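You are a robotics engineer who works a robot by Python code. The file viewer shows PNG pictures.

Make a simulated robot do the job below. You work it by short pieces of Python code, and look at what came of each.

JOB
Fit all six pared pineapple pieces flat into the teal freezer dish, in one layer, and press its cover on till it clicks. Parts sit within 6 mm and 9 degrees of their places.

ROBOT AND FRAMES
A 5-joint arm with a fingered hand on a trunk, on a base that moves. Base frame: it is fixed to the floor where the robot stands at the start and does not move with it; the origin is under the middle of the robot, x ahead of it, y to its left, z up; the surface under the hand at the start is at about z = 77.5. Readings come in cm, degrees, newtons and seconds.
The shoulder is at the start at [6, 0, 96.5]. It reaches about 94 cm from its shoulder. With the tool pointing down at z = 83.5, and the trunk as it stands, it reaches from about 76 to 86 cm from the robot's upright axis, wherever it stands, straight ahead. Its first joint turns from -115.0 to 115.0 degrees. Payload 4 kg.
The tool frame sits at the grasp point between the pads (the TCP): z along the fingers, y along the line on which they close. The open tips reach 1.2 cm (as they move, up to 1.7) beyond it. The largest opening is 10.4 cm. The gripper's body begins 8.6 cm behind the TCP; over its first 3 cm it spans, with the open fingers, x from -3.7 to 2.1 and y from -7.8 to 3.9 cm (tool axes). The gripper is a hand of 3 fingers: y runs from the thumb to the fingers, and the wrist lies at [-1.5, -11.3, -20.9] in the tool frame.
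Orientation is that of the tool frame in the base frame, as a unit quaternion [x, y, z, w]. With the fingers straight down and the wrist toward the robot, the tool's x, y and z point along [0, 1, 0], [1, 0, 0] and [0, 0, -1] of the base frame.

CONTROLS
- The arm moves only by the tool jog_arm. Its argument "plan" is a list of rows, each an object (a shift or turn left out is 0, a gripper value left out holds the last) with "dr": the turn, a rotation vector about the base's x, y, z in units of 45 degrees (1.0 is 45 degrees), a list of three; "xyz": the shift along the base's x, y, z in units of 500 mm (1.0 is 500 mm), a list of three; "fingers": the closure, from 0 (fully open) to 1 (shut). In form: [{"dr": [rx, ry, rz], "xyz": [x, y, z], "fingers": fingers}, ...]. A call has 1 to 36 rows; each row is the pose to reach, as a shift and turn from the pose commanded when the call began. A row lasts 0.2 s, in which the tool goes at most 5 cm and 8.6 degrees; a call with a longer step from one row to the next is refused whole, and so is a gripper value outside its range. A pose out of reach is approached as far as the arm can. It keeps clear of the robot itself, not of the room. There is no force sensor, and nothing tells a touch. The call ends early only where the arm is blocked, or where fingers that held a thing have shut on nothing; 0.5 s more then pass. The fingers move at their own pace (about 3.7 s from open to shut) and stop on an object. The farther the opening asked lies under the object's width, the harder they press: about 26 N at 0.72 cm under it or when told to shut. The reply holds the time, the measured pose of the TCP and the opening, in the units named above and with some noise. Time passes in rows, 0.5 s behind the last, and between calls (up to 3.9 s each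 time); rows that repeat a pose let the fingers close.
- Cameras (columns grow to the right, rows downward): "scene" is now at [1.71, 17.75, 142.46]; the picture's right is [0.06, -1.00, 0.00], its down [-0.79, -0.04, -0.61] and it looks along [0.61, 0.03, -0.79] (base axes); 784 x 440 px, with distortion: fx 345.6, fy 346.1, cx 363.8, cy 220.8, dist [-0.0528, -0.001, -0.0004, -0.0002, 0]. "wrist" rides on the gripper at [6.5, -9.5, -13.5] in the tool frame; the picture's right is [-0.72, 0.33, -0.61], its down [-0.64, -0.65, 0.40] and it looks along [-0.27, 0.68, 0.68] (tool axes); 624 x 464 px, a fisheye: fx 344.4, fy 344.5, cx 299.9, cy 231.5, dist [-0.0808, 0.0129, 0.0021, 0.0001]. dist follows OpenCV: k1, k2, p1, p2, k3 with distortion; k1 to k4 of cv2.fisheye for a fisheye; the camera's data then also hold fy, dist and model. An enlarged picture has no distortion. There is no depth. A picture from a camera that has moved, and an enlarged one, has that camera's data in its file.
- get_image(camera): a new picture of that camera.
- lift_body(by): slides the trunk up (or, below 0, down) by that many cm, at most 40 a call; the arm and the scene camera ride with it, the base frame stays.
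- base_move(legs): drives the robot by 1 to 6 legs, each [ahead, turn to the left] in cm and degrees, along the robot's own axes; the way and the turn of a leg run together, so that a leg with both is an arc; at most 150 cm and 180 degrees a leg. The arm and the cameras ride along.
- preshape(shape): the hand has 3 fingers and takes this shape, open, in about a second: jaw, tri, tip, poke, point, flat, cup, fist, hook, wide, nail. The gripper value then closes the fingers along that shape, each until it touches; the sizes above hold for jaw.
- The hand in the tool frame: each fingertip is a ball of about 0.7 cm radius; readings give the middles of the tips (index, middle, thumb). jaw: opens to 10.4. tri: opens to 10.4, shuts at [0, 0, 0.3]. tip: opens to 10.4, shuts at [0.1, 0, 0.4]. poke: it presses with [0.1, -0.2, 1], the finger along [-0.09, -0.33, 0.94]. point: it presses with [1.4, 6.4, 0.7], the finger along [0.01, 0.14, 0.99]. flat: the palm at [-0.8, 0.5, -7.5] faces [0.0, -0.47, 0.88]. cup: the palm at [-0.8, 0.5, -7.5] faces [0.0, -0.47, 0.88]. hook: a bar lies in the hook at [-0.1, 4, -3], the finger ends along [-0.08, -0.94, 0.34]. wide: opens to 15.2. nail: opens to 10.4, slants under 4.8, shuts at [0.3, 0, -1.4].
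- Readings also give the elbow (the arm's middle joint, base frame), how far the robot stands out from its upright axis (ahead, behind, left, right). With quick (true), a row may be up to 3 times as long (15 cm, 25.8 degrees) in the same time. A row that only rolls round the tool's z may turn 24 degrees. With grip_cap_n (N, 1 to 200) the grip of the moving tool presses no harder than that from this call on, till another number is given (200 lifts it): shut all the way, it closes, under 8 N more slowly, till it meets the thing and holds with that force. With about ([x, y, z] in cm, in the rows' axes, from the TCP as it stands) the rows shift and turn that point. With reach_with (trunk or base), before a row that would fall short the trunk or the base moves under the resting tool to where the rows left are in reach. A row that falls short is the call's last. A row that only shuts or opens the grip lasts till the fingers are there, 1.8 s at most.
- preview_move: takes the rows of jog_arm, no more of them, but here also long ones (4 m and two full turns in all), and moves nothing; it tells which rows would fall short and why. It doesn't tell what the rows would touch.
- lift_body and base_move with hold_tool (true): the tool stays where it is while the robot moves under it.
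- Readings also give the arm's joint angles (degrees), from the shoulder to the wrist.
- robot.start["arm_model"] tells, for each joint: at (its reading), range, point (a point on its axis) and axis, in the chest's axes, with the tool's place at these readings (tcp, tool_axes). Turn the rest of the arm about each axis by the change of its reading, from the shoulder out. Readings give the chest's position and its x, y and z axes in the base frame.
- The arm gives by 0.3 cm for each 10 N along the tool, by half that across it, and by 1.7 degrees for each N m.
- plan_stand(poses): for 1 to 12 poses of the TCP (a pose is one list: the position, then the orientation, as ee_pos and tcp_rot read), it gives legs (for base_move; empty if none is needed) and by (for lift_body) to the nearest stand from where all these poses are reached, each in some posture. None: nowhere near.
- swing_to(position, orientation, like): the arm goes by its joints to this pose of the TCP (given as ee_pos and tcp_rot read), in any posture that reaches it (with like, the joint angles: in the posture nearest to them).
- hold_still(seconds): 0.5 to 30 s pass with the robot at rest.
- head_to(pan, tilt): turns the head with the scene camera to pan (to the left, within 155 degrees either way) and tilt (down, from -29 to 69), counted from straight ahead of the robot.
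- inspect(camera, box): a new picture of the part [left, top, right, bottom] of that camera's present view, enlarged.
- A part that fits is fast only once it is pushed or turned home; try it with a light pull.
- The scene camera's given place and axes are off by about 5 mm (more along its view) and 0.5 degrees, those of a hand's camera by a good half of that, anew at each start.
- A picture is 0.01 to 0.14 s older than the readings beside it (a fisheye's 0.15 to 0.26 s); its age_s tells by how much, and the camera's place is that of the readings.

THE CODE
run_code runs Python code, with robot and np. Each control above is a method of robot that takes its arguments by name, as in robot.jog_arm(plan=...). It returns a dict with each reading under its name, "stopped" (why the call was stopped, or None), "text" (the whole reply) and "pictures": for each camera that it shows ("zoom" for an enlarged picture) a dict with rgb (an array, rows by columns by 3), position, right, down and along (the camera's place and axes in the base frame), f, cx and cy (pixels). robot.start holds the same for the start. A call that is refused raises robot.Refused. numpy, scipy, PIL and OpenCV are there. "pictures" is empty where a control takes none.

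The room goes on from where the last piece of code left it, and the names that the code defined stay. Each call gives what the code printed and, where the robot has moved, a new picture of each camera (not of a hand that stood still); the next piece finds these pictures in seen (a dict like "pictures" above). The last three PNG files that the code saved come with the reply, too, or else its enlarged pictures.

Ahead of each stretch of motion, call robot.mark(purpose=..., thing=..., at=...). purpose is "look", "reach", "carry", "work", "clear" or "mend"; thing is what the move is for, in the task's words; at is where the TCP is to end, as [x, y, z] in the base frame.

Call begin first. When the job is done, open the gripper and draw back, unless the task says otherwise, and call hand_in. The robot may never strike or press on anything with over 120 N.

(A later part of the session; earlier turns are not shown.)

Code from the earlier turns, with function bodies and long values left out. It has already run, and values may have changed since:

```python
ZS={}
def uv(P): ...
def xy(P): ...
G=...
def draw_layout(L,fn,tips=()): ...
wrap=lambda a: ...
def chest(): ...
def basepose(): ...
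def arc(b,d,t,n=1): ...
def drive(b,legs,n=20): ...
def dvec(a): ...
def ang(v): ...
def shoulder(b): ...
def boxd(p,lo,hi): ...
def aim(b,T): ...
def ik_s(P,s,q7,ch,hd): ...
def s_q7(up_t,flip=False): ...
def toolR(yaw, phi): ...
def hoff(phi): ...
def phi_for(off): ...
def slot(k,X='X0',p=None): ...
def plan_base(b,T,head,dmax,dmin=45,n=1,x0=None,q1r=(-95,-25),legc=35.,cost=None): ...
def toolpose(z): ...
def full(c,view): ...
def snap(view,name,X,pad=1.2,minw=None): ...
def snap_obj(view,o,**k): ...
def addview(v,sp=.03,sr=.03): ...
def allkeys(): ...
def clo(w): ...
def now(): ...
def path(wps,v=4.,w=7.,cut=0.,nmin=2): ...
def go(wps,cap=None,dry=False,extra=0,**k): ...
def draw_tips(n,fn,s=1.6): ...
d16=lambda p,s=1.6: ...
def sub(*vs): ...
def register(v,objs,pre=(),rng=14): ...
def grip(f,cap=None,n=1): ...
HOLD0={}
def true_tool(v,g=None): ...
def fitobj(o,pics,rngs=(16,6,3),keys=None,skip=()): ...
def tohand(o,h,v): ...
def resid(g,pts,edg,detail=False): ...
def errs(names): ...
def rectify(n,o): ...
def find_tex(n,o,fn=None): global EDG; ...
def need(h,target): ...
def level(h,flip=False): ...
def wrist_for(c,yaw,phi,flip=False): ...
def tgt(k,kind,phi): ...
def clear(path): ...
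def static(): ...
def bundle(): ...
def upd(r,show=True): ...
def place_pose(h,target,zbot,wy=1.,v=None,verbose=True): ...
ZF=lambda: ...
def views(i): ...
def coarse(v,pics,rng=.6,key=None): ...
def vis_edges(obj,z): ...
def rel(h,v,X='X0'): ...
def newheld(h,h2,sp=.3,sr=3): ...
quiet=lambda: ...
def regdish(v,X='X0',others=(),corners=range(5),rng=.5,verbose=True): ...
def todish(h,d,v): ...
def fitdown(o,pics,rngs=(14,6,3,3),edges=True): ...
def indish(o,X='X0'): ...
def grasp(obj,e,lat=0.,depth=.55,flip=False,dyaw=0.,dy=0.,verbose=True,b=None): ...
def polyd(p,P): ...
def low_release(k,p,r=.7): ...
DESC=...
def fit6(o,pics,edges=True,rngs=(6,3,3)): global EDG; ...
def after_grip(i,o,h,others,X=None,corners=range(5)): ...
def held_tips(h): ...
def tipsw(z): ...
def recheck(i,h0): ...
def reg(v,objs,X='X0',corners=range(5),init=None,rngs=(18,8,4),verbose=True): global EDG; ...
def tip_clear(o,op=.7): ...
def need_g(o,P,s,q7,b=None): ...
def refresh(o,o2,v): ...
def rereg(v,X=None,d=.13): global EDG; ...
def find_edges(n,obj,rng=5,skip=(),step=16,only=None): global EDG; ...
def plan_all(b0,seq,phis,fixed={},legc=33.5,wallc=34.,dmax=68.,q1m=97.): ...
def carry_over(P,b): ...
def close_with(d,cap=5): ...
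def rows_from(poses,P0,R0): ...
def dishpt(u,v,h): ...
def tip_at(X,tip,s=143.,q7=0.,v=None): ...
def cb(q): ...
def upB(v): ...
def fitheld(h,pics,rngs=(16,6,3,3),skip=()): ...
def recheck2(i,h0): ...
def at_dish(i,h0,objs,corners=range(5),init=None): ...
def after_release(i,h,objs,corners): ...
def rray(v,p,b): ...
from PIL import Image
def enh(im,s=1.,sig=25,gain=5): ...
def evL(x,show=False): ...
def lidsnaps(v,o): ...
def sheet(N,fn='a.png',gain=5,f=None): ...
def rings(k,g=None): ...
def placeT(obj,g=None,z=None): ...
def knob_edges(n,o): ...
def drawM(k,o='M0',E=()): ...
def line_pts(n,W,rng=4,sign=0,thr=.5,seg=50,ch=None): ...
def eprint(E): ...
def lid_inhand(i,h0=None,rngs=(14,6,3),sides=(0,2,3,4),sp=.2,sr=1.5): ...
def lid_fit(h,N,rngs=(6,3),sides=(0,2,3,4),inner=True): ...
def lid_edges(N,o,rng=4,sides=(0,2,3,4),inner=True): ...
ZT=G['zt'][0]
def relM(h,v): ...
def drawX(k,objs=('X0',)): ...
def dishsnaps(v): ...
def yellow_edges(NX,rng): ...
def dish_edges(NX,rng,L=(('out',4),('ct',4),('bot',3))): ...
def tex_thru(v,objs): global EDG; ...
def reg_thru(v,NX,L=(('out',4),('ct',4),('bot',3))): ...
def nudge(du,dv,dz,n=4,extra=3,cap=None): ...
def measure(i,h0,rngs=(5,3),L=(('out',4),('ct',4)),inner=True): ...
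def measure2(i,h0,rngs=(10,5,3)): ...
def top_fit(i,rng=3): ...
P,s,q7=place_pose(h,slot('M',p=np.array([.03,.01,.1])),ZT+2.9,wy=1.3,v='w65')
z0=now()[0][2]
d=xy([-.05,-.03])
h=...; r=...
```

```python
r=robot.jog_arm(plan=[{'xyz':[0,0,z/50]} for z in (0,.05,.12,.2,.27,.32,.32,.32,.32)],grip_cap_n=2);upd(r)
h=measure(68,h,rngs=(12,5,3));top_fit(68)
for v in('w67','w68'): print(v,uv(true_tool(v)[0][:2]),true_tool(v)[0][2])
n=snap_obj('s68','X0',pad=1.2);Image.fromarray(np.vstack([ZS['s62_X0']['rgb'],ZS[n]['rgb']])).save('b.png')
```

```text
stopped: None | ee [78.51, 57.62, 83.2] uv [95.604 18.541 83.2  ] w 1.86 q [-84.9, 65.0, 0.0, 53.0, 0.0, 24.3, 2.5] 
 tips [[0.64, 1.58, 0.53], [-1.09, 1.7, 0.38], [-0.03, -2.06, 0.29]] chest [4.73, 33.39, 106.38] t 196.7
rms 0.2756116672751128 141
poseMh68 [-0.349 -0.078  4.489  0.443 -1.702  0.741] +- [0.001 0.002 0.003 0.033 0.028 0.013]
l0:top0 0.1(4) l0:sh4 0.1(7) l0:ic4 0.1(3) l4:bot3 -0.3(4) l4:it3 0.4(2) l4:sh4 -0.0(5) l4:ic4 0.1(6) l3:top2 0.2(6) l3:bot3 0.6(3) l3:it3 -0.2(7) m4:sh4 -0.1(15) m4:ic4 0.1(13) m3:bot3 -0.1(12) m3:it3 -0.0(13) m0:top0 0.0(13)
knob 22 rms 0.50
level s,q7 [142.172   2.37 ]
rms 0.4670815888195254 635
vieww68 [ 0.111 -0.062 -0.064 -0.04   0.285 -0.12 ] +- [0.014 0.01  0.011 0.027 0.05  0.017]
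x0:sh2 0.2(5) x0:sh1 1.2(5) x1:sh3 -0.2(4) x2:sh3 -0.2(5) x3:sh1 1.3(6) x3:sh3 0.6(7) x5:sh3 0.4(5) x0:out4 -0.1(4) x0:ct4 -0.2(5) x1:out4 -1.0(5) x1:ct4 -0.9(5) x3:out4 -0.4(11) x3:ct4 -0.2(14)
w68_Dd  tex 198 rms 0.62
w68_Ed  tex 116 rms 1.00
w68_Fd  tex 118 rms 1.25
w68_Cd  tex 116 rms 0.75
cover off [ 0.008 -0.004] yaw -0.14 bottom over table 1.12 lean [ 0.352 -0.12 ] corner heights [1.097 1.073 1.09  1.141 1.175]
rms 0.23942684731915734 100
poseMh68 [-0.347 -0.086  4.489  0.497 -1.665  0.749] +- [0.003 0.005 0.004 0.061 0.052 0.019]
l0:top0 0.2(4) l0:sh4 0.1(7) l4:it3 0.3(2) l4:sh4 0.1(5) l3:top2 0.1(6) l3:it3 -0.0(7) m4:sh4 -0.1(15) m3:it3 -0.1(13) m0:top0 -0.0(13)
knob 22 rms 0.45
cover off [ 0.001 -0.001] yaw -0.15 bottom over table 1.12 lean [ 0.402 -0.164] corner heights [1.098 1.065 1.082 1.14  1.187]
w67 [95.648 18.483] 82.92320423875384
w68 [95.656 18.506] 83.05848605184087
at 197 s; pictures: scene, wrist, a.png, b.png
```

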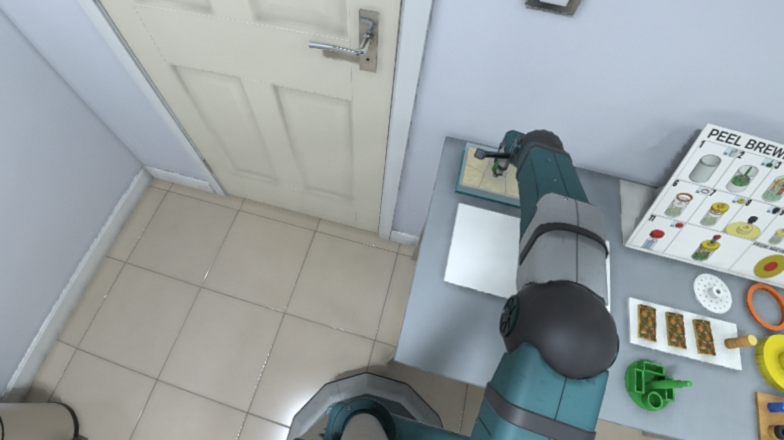

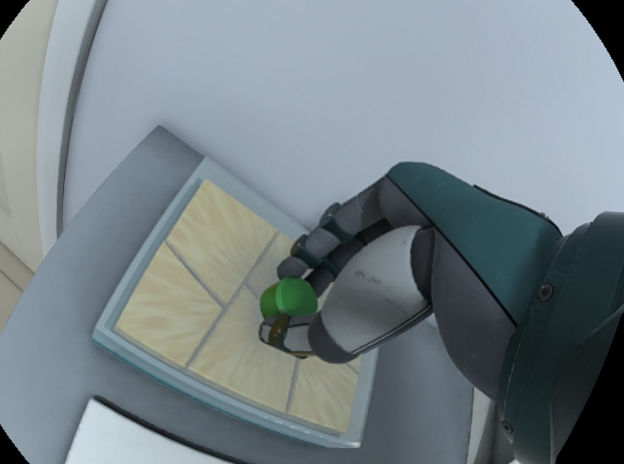

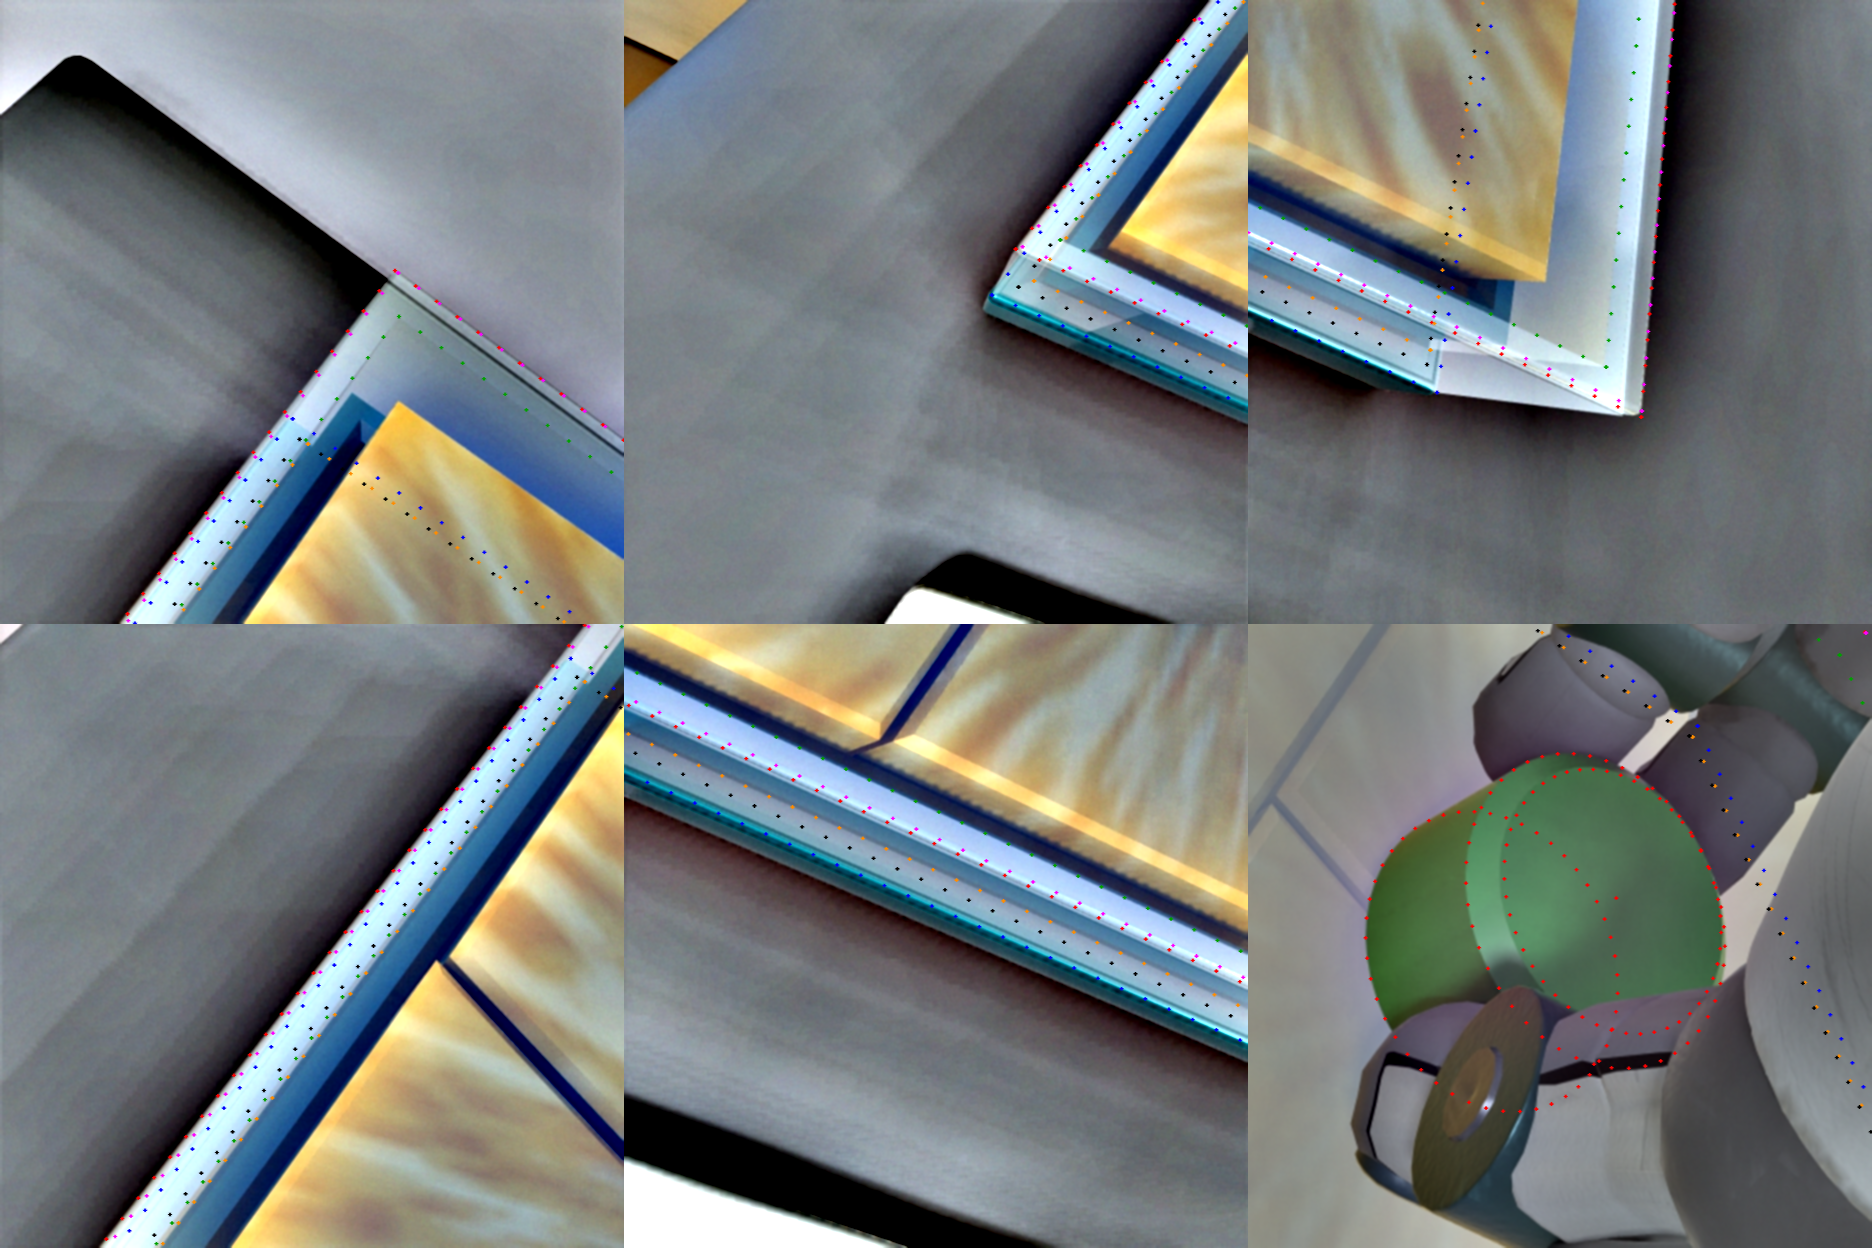

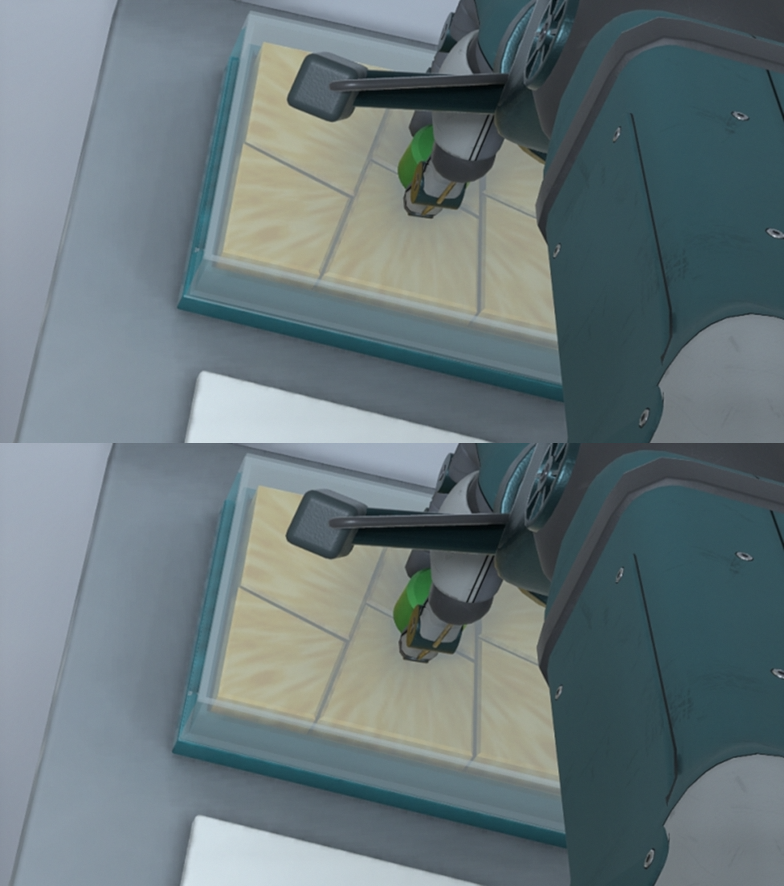

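```python
Pn=now()[0];Pend=np.array([*xy(uv(Pn[:2])+[-20,1.3]),92.])
robot.mark(purpose='clear',thing=DESC['L'],at=Pend.round(1).tolist())
grip(clo(5.0),cap=200,n=3)
G['poseMh68b']=G['poseMh68']+[0,0,.12,0,0,0];HOLD0['Mh68b']=HOLD0['Mh68']
h=measure(69,'Mh68b',rngs=(12,5,3));top_fit(69)
for v in('w67','w68','w69'): print(v,uv(true_tool(v)[0][:2]),true_tool(v)[0][2])
```

```text
stopped: None | ee [78.5, 57.71, 83.36] uv [95.633 18.627 83.36 ] w 5.0 q [-84.9, 64.9, 0.0, 53.0, 0.0, 24.4, 2.5] 
 tips [[0.57, 3.26, 0.37], [-1.11, 3.18, 0.43], [0.04, -3.39, 0.32]] chest [4.68, 33.37, 106.38] t 198.3
rms 0.33697288073599707 175
poseMh69 [-0.337 -0.045  4.704  0.509 -1.726  0.747] +- [0.001 0.002 0.003 0.032 0.028 0.014]
l0:top0 0.1(4) l0:sh4 0.4(7) l0:ic4 0.4(3) l4:bot3 -0.6(4) l4:it3 0.2(3) l4:sh4 0.3(5) l4:ic4 0.2(6) l3:top2 0.2(6) l3:bot3 0.4(3) l3:it3 -0.4(7) m4:sh4 -0.1(14) m4:ic4 -0.1(13) m3:bot3 -0.1(12) m3:it3 -0.1(13) m0:top0 0.0(13)
knob 56 rms 0.44
level s,q7 [142.104   2.403]
rms 0.46211851860274195 576
vieww69 [ 0.142 -0.114 -0.041 -0.016  0.226 -0.234] +- [0.014 0.011 0.012 0.028 0.052 0.017]
x0:sh2 -0.0(5) x0:sh1 1.2(5) x1:sh3 0.0(4) x2:sh3 -0.2(5) x3:sh1 1.3(6) x3:sh3 0.6(7) x5:sh3 0.1(5) x0:out4 -0.2(3) x0:ct4 -0.2(5) x1:out4 -0.7(4) x1:ct4 -0.7(5) x3:out4 -0.3(10) x3:ct4 -0.2(14)
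w69_Dd  tex 196 rms 0.53
w69_Ed  tex 116 rms 0.96
w69_Fd  tex 88 rms 1.47
w69_Cd  tex 92 rms 0.69
cover off [ 0.014 -0.007] yaw -0.15 bottom over table 1.12 lean [ 0.331 -0.081] corner heights [1.09  1.074 1.093 1.14  1.164]
rms 0.3167952699391102 134
poseMh69 [-0.338 -0.05   4.706  0.519 -1.725  0.765] +- [0.003 0.004 0.003 0.054 0.047 0.018]
l0:top0 0.1(4) l0:sh4 0.3(7) l4:it3 0.0(3) l4:sh4 0.4(5) l3:top2 0.2(6) l3:it3 -0.3(7) m4:sh4 -0.1(14) m3:it3 -0.2(13) m0:top0 0.0(13)
knob 56 rms 0.44
cover off [ 0.01  -0.008] yaw -0.17 bottom over table 1.11 lean [ 0.341 -0.082] corner heights [1.087 1.071 1.09  1.139 1.163]
w67 [95.648 18.483] 82.92320423875384
w68 [95.656 18.506] 83.05848605184087
w69 [95.619 18.491] 83.26916915859739
at 198 s; pictures: scene, wrist, a.png, b.png
```

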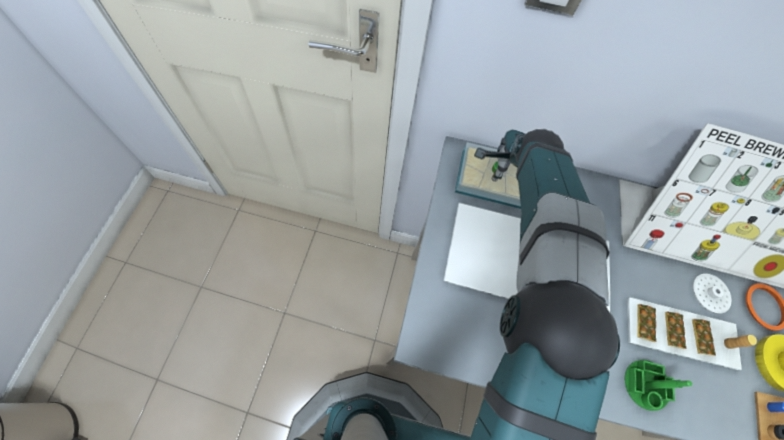

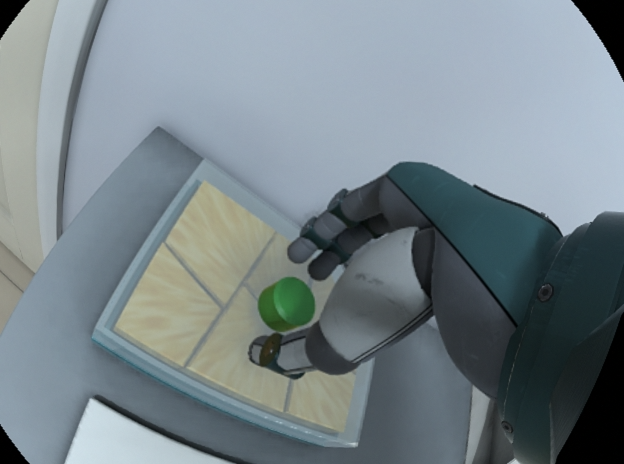

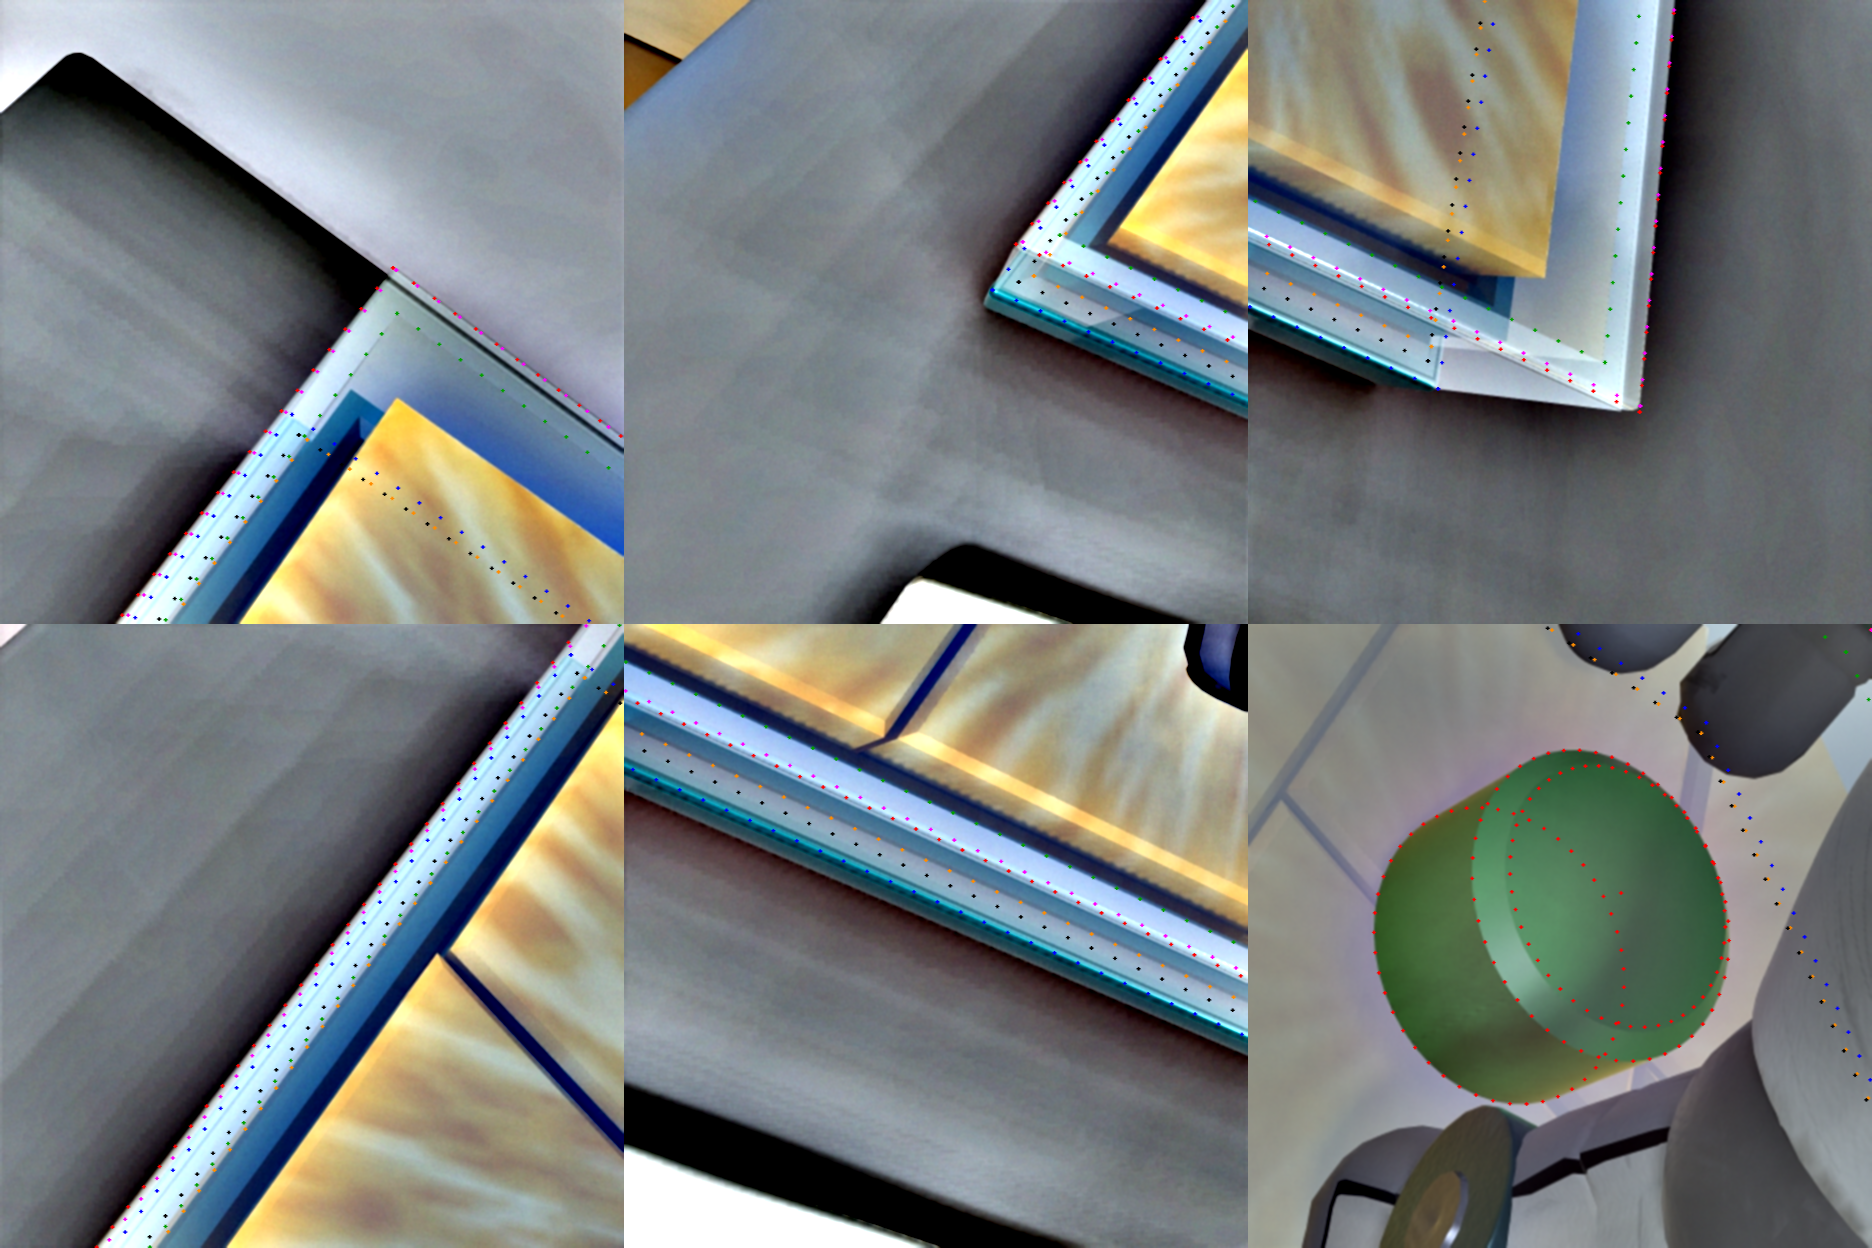

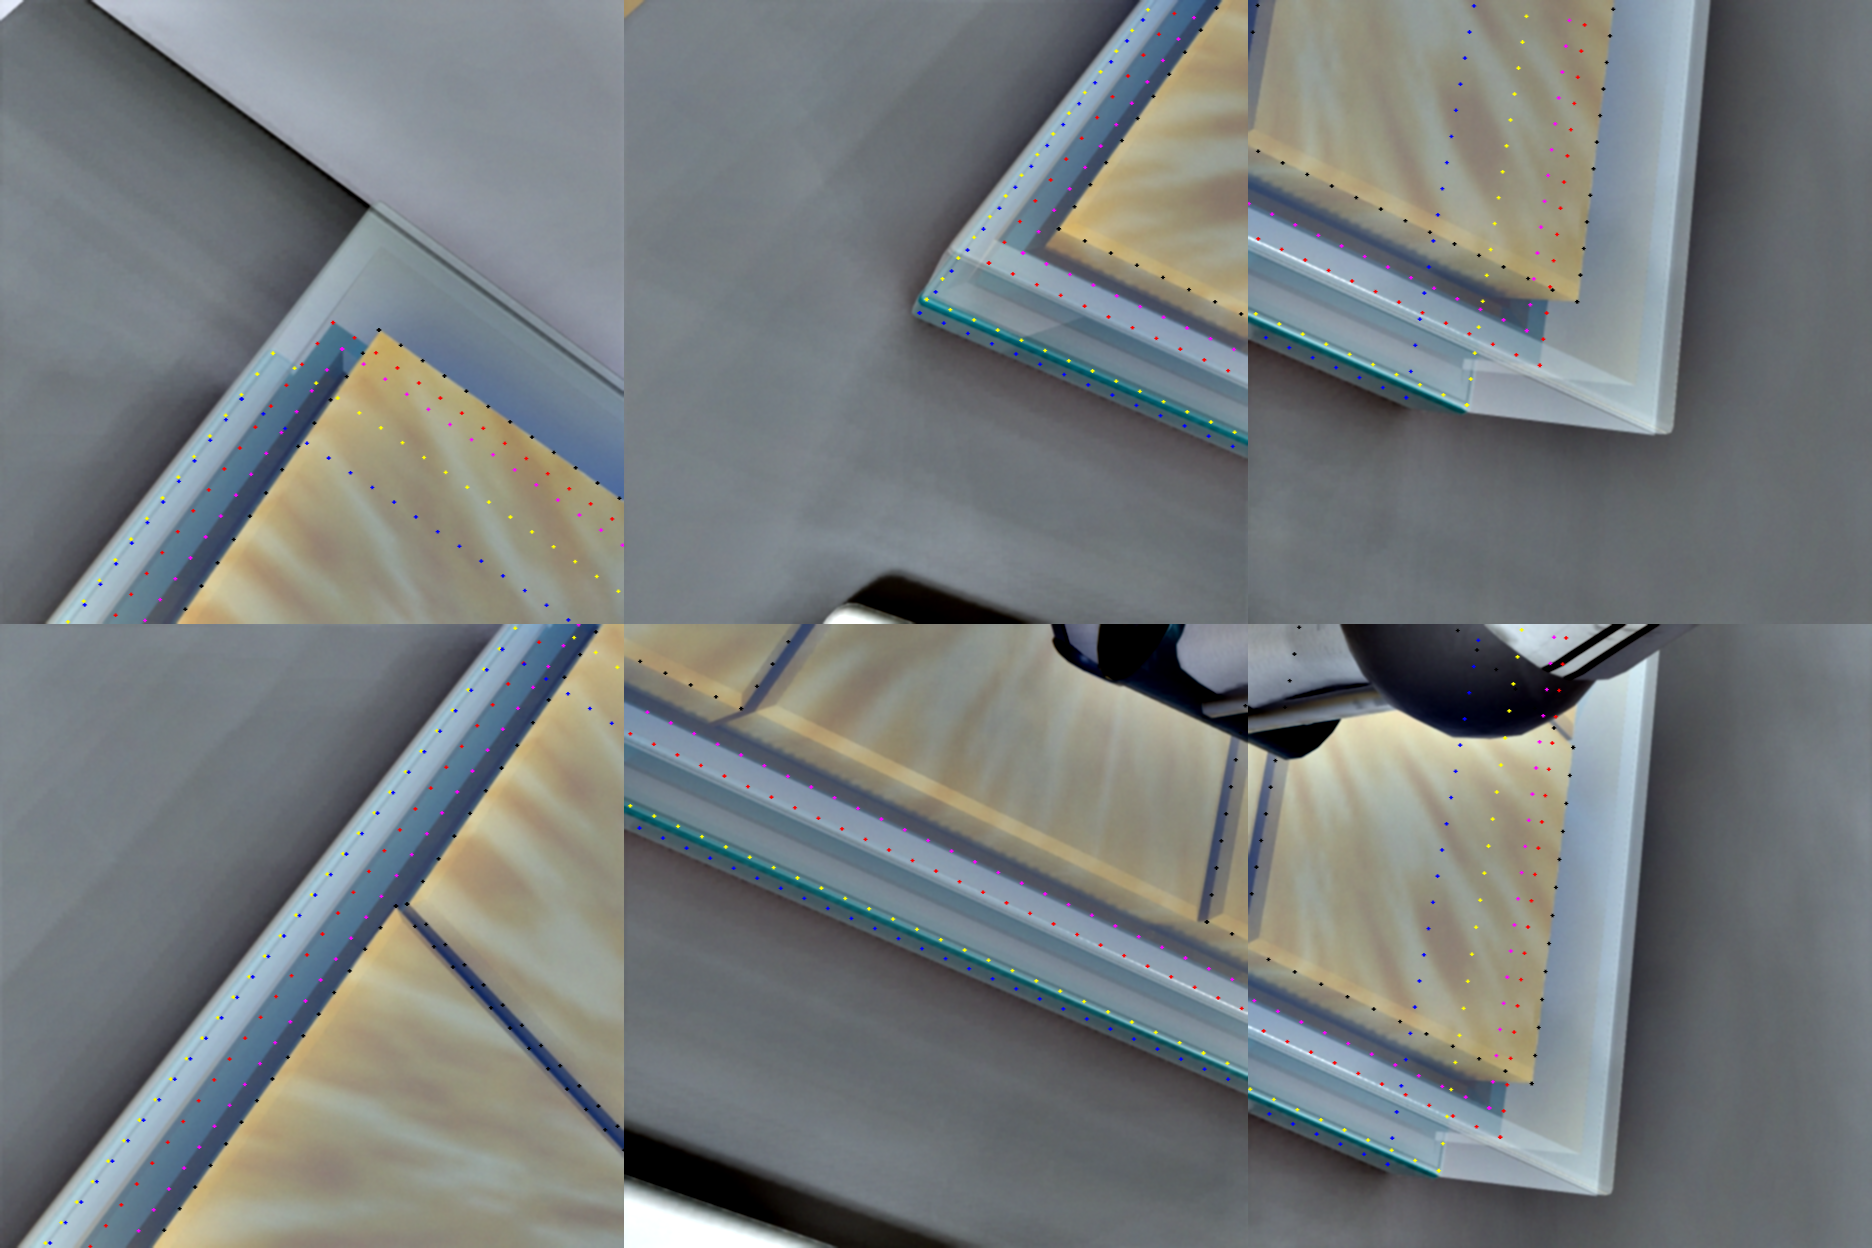

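```python
Pn,R,s,q7=now()
go([(Pn+[0,0,4.5],s,q7,clo(6.5)),(Pend,143,0,0.)],v=2.5,cut=1.,extra=1)
views(70)
n=snap_obj('s70','X0',pad=1.3);Image.fromarray(ZS[n]['rgb']).save('a.png')
n=snap_obj('w70','X0',pad=1.35);Image.fromarray(ZS[n]['rgb']).save('b.png')
```

```text
14 rows; q end [-85.   25.6   0.  109.5   0.    7.9   0. ] q6 max 27 every row is in reach
stopped: None | ee [60.09, 50.32, 91.93] uv [75.831 19.813 91.93 ] w 10.12 q [-85.1, 25.6, 0.0, 109.4, 0.0, 7.9, 0.1] 
 tips [[0.53, 5.79, 0.31], [-1.22, 5.96, 0.41], [0.0, -6.03, 0.24]] chest [4.7, 33.38, 106.38] t 201.4
 aimed [59.905 50.28  92.   ] model now [59.934 50.426 92.052]
at 201 s; pictures: scene, wrist, a.png, b.png
```

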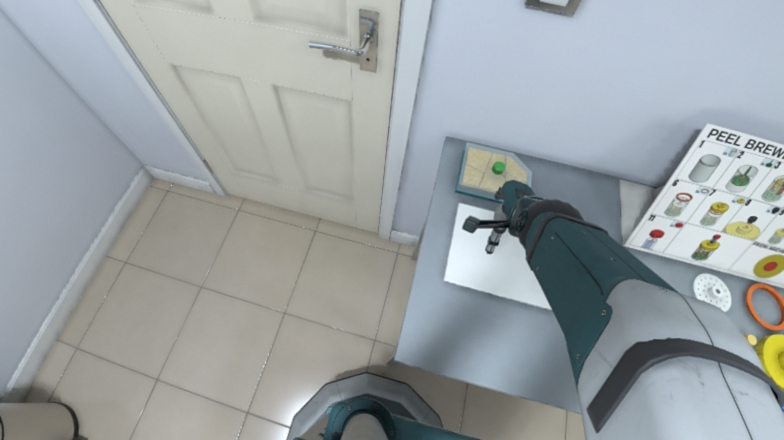

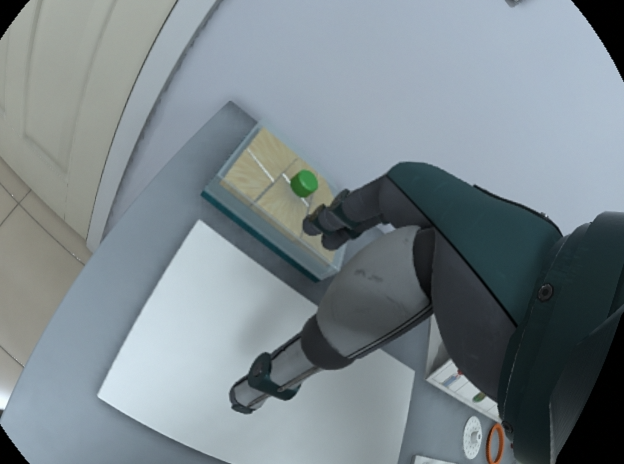

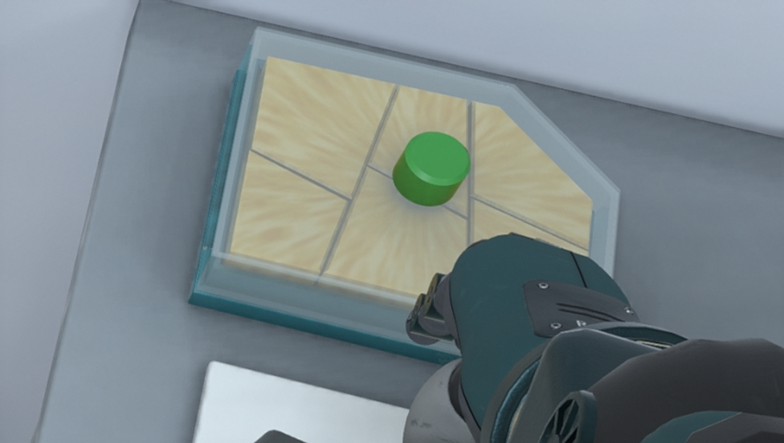

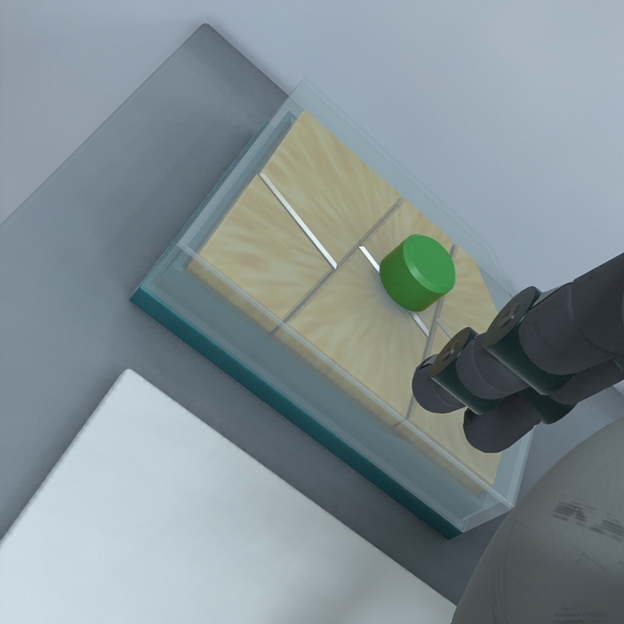

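Request:
hand_in()

```text
Handed in.
```

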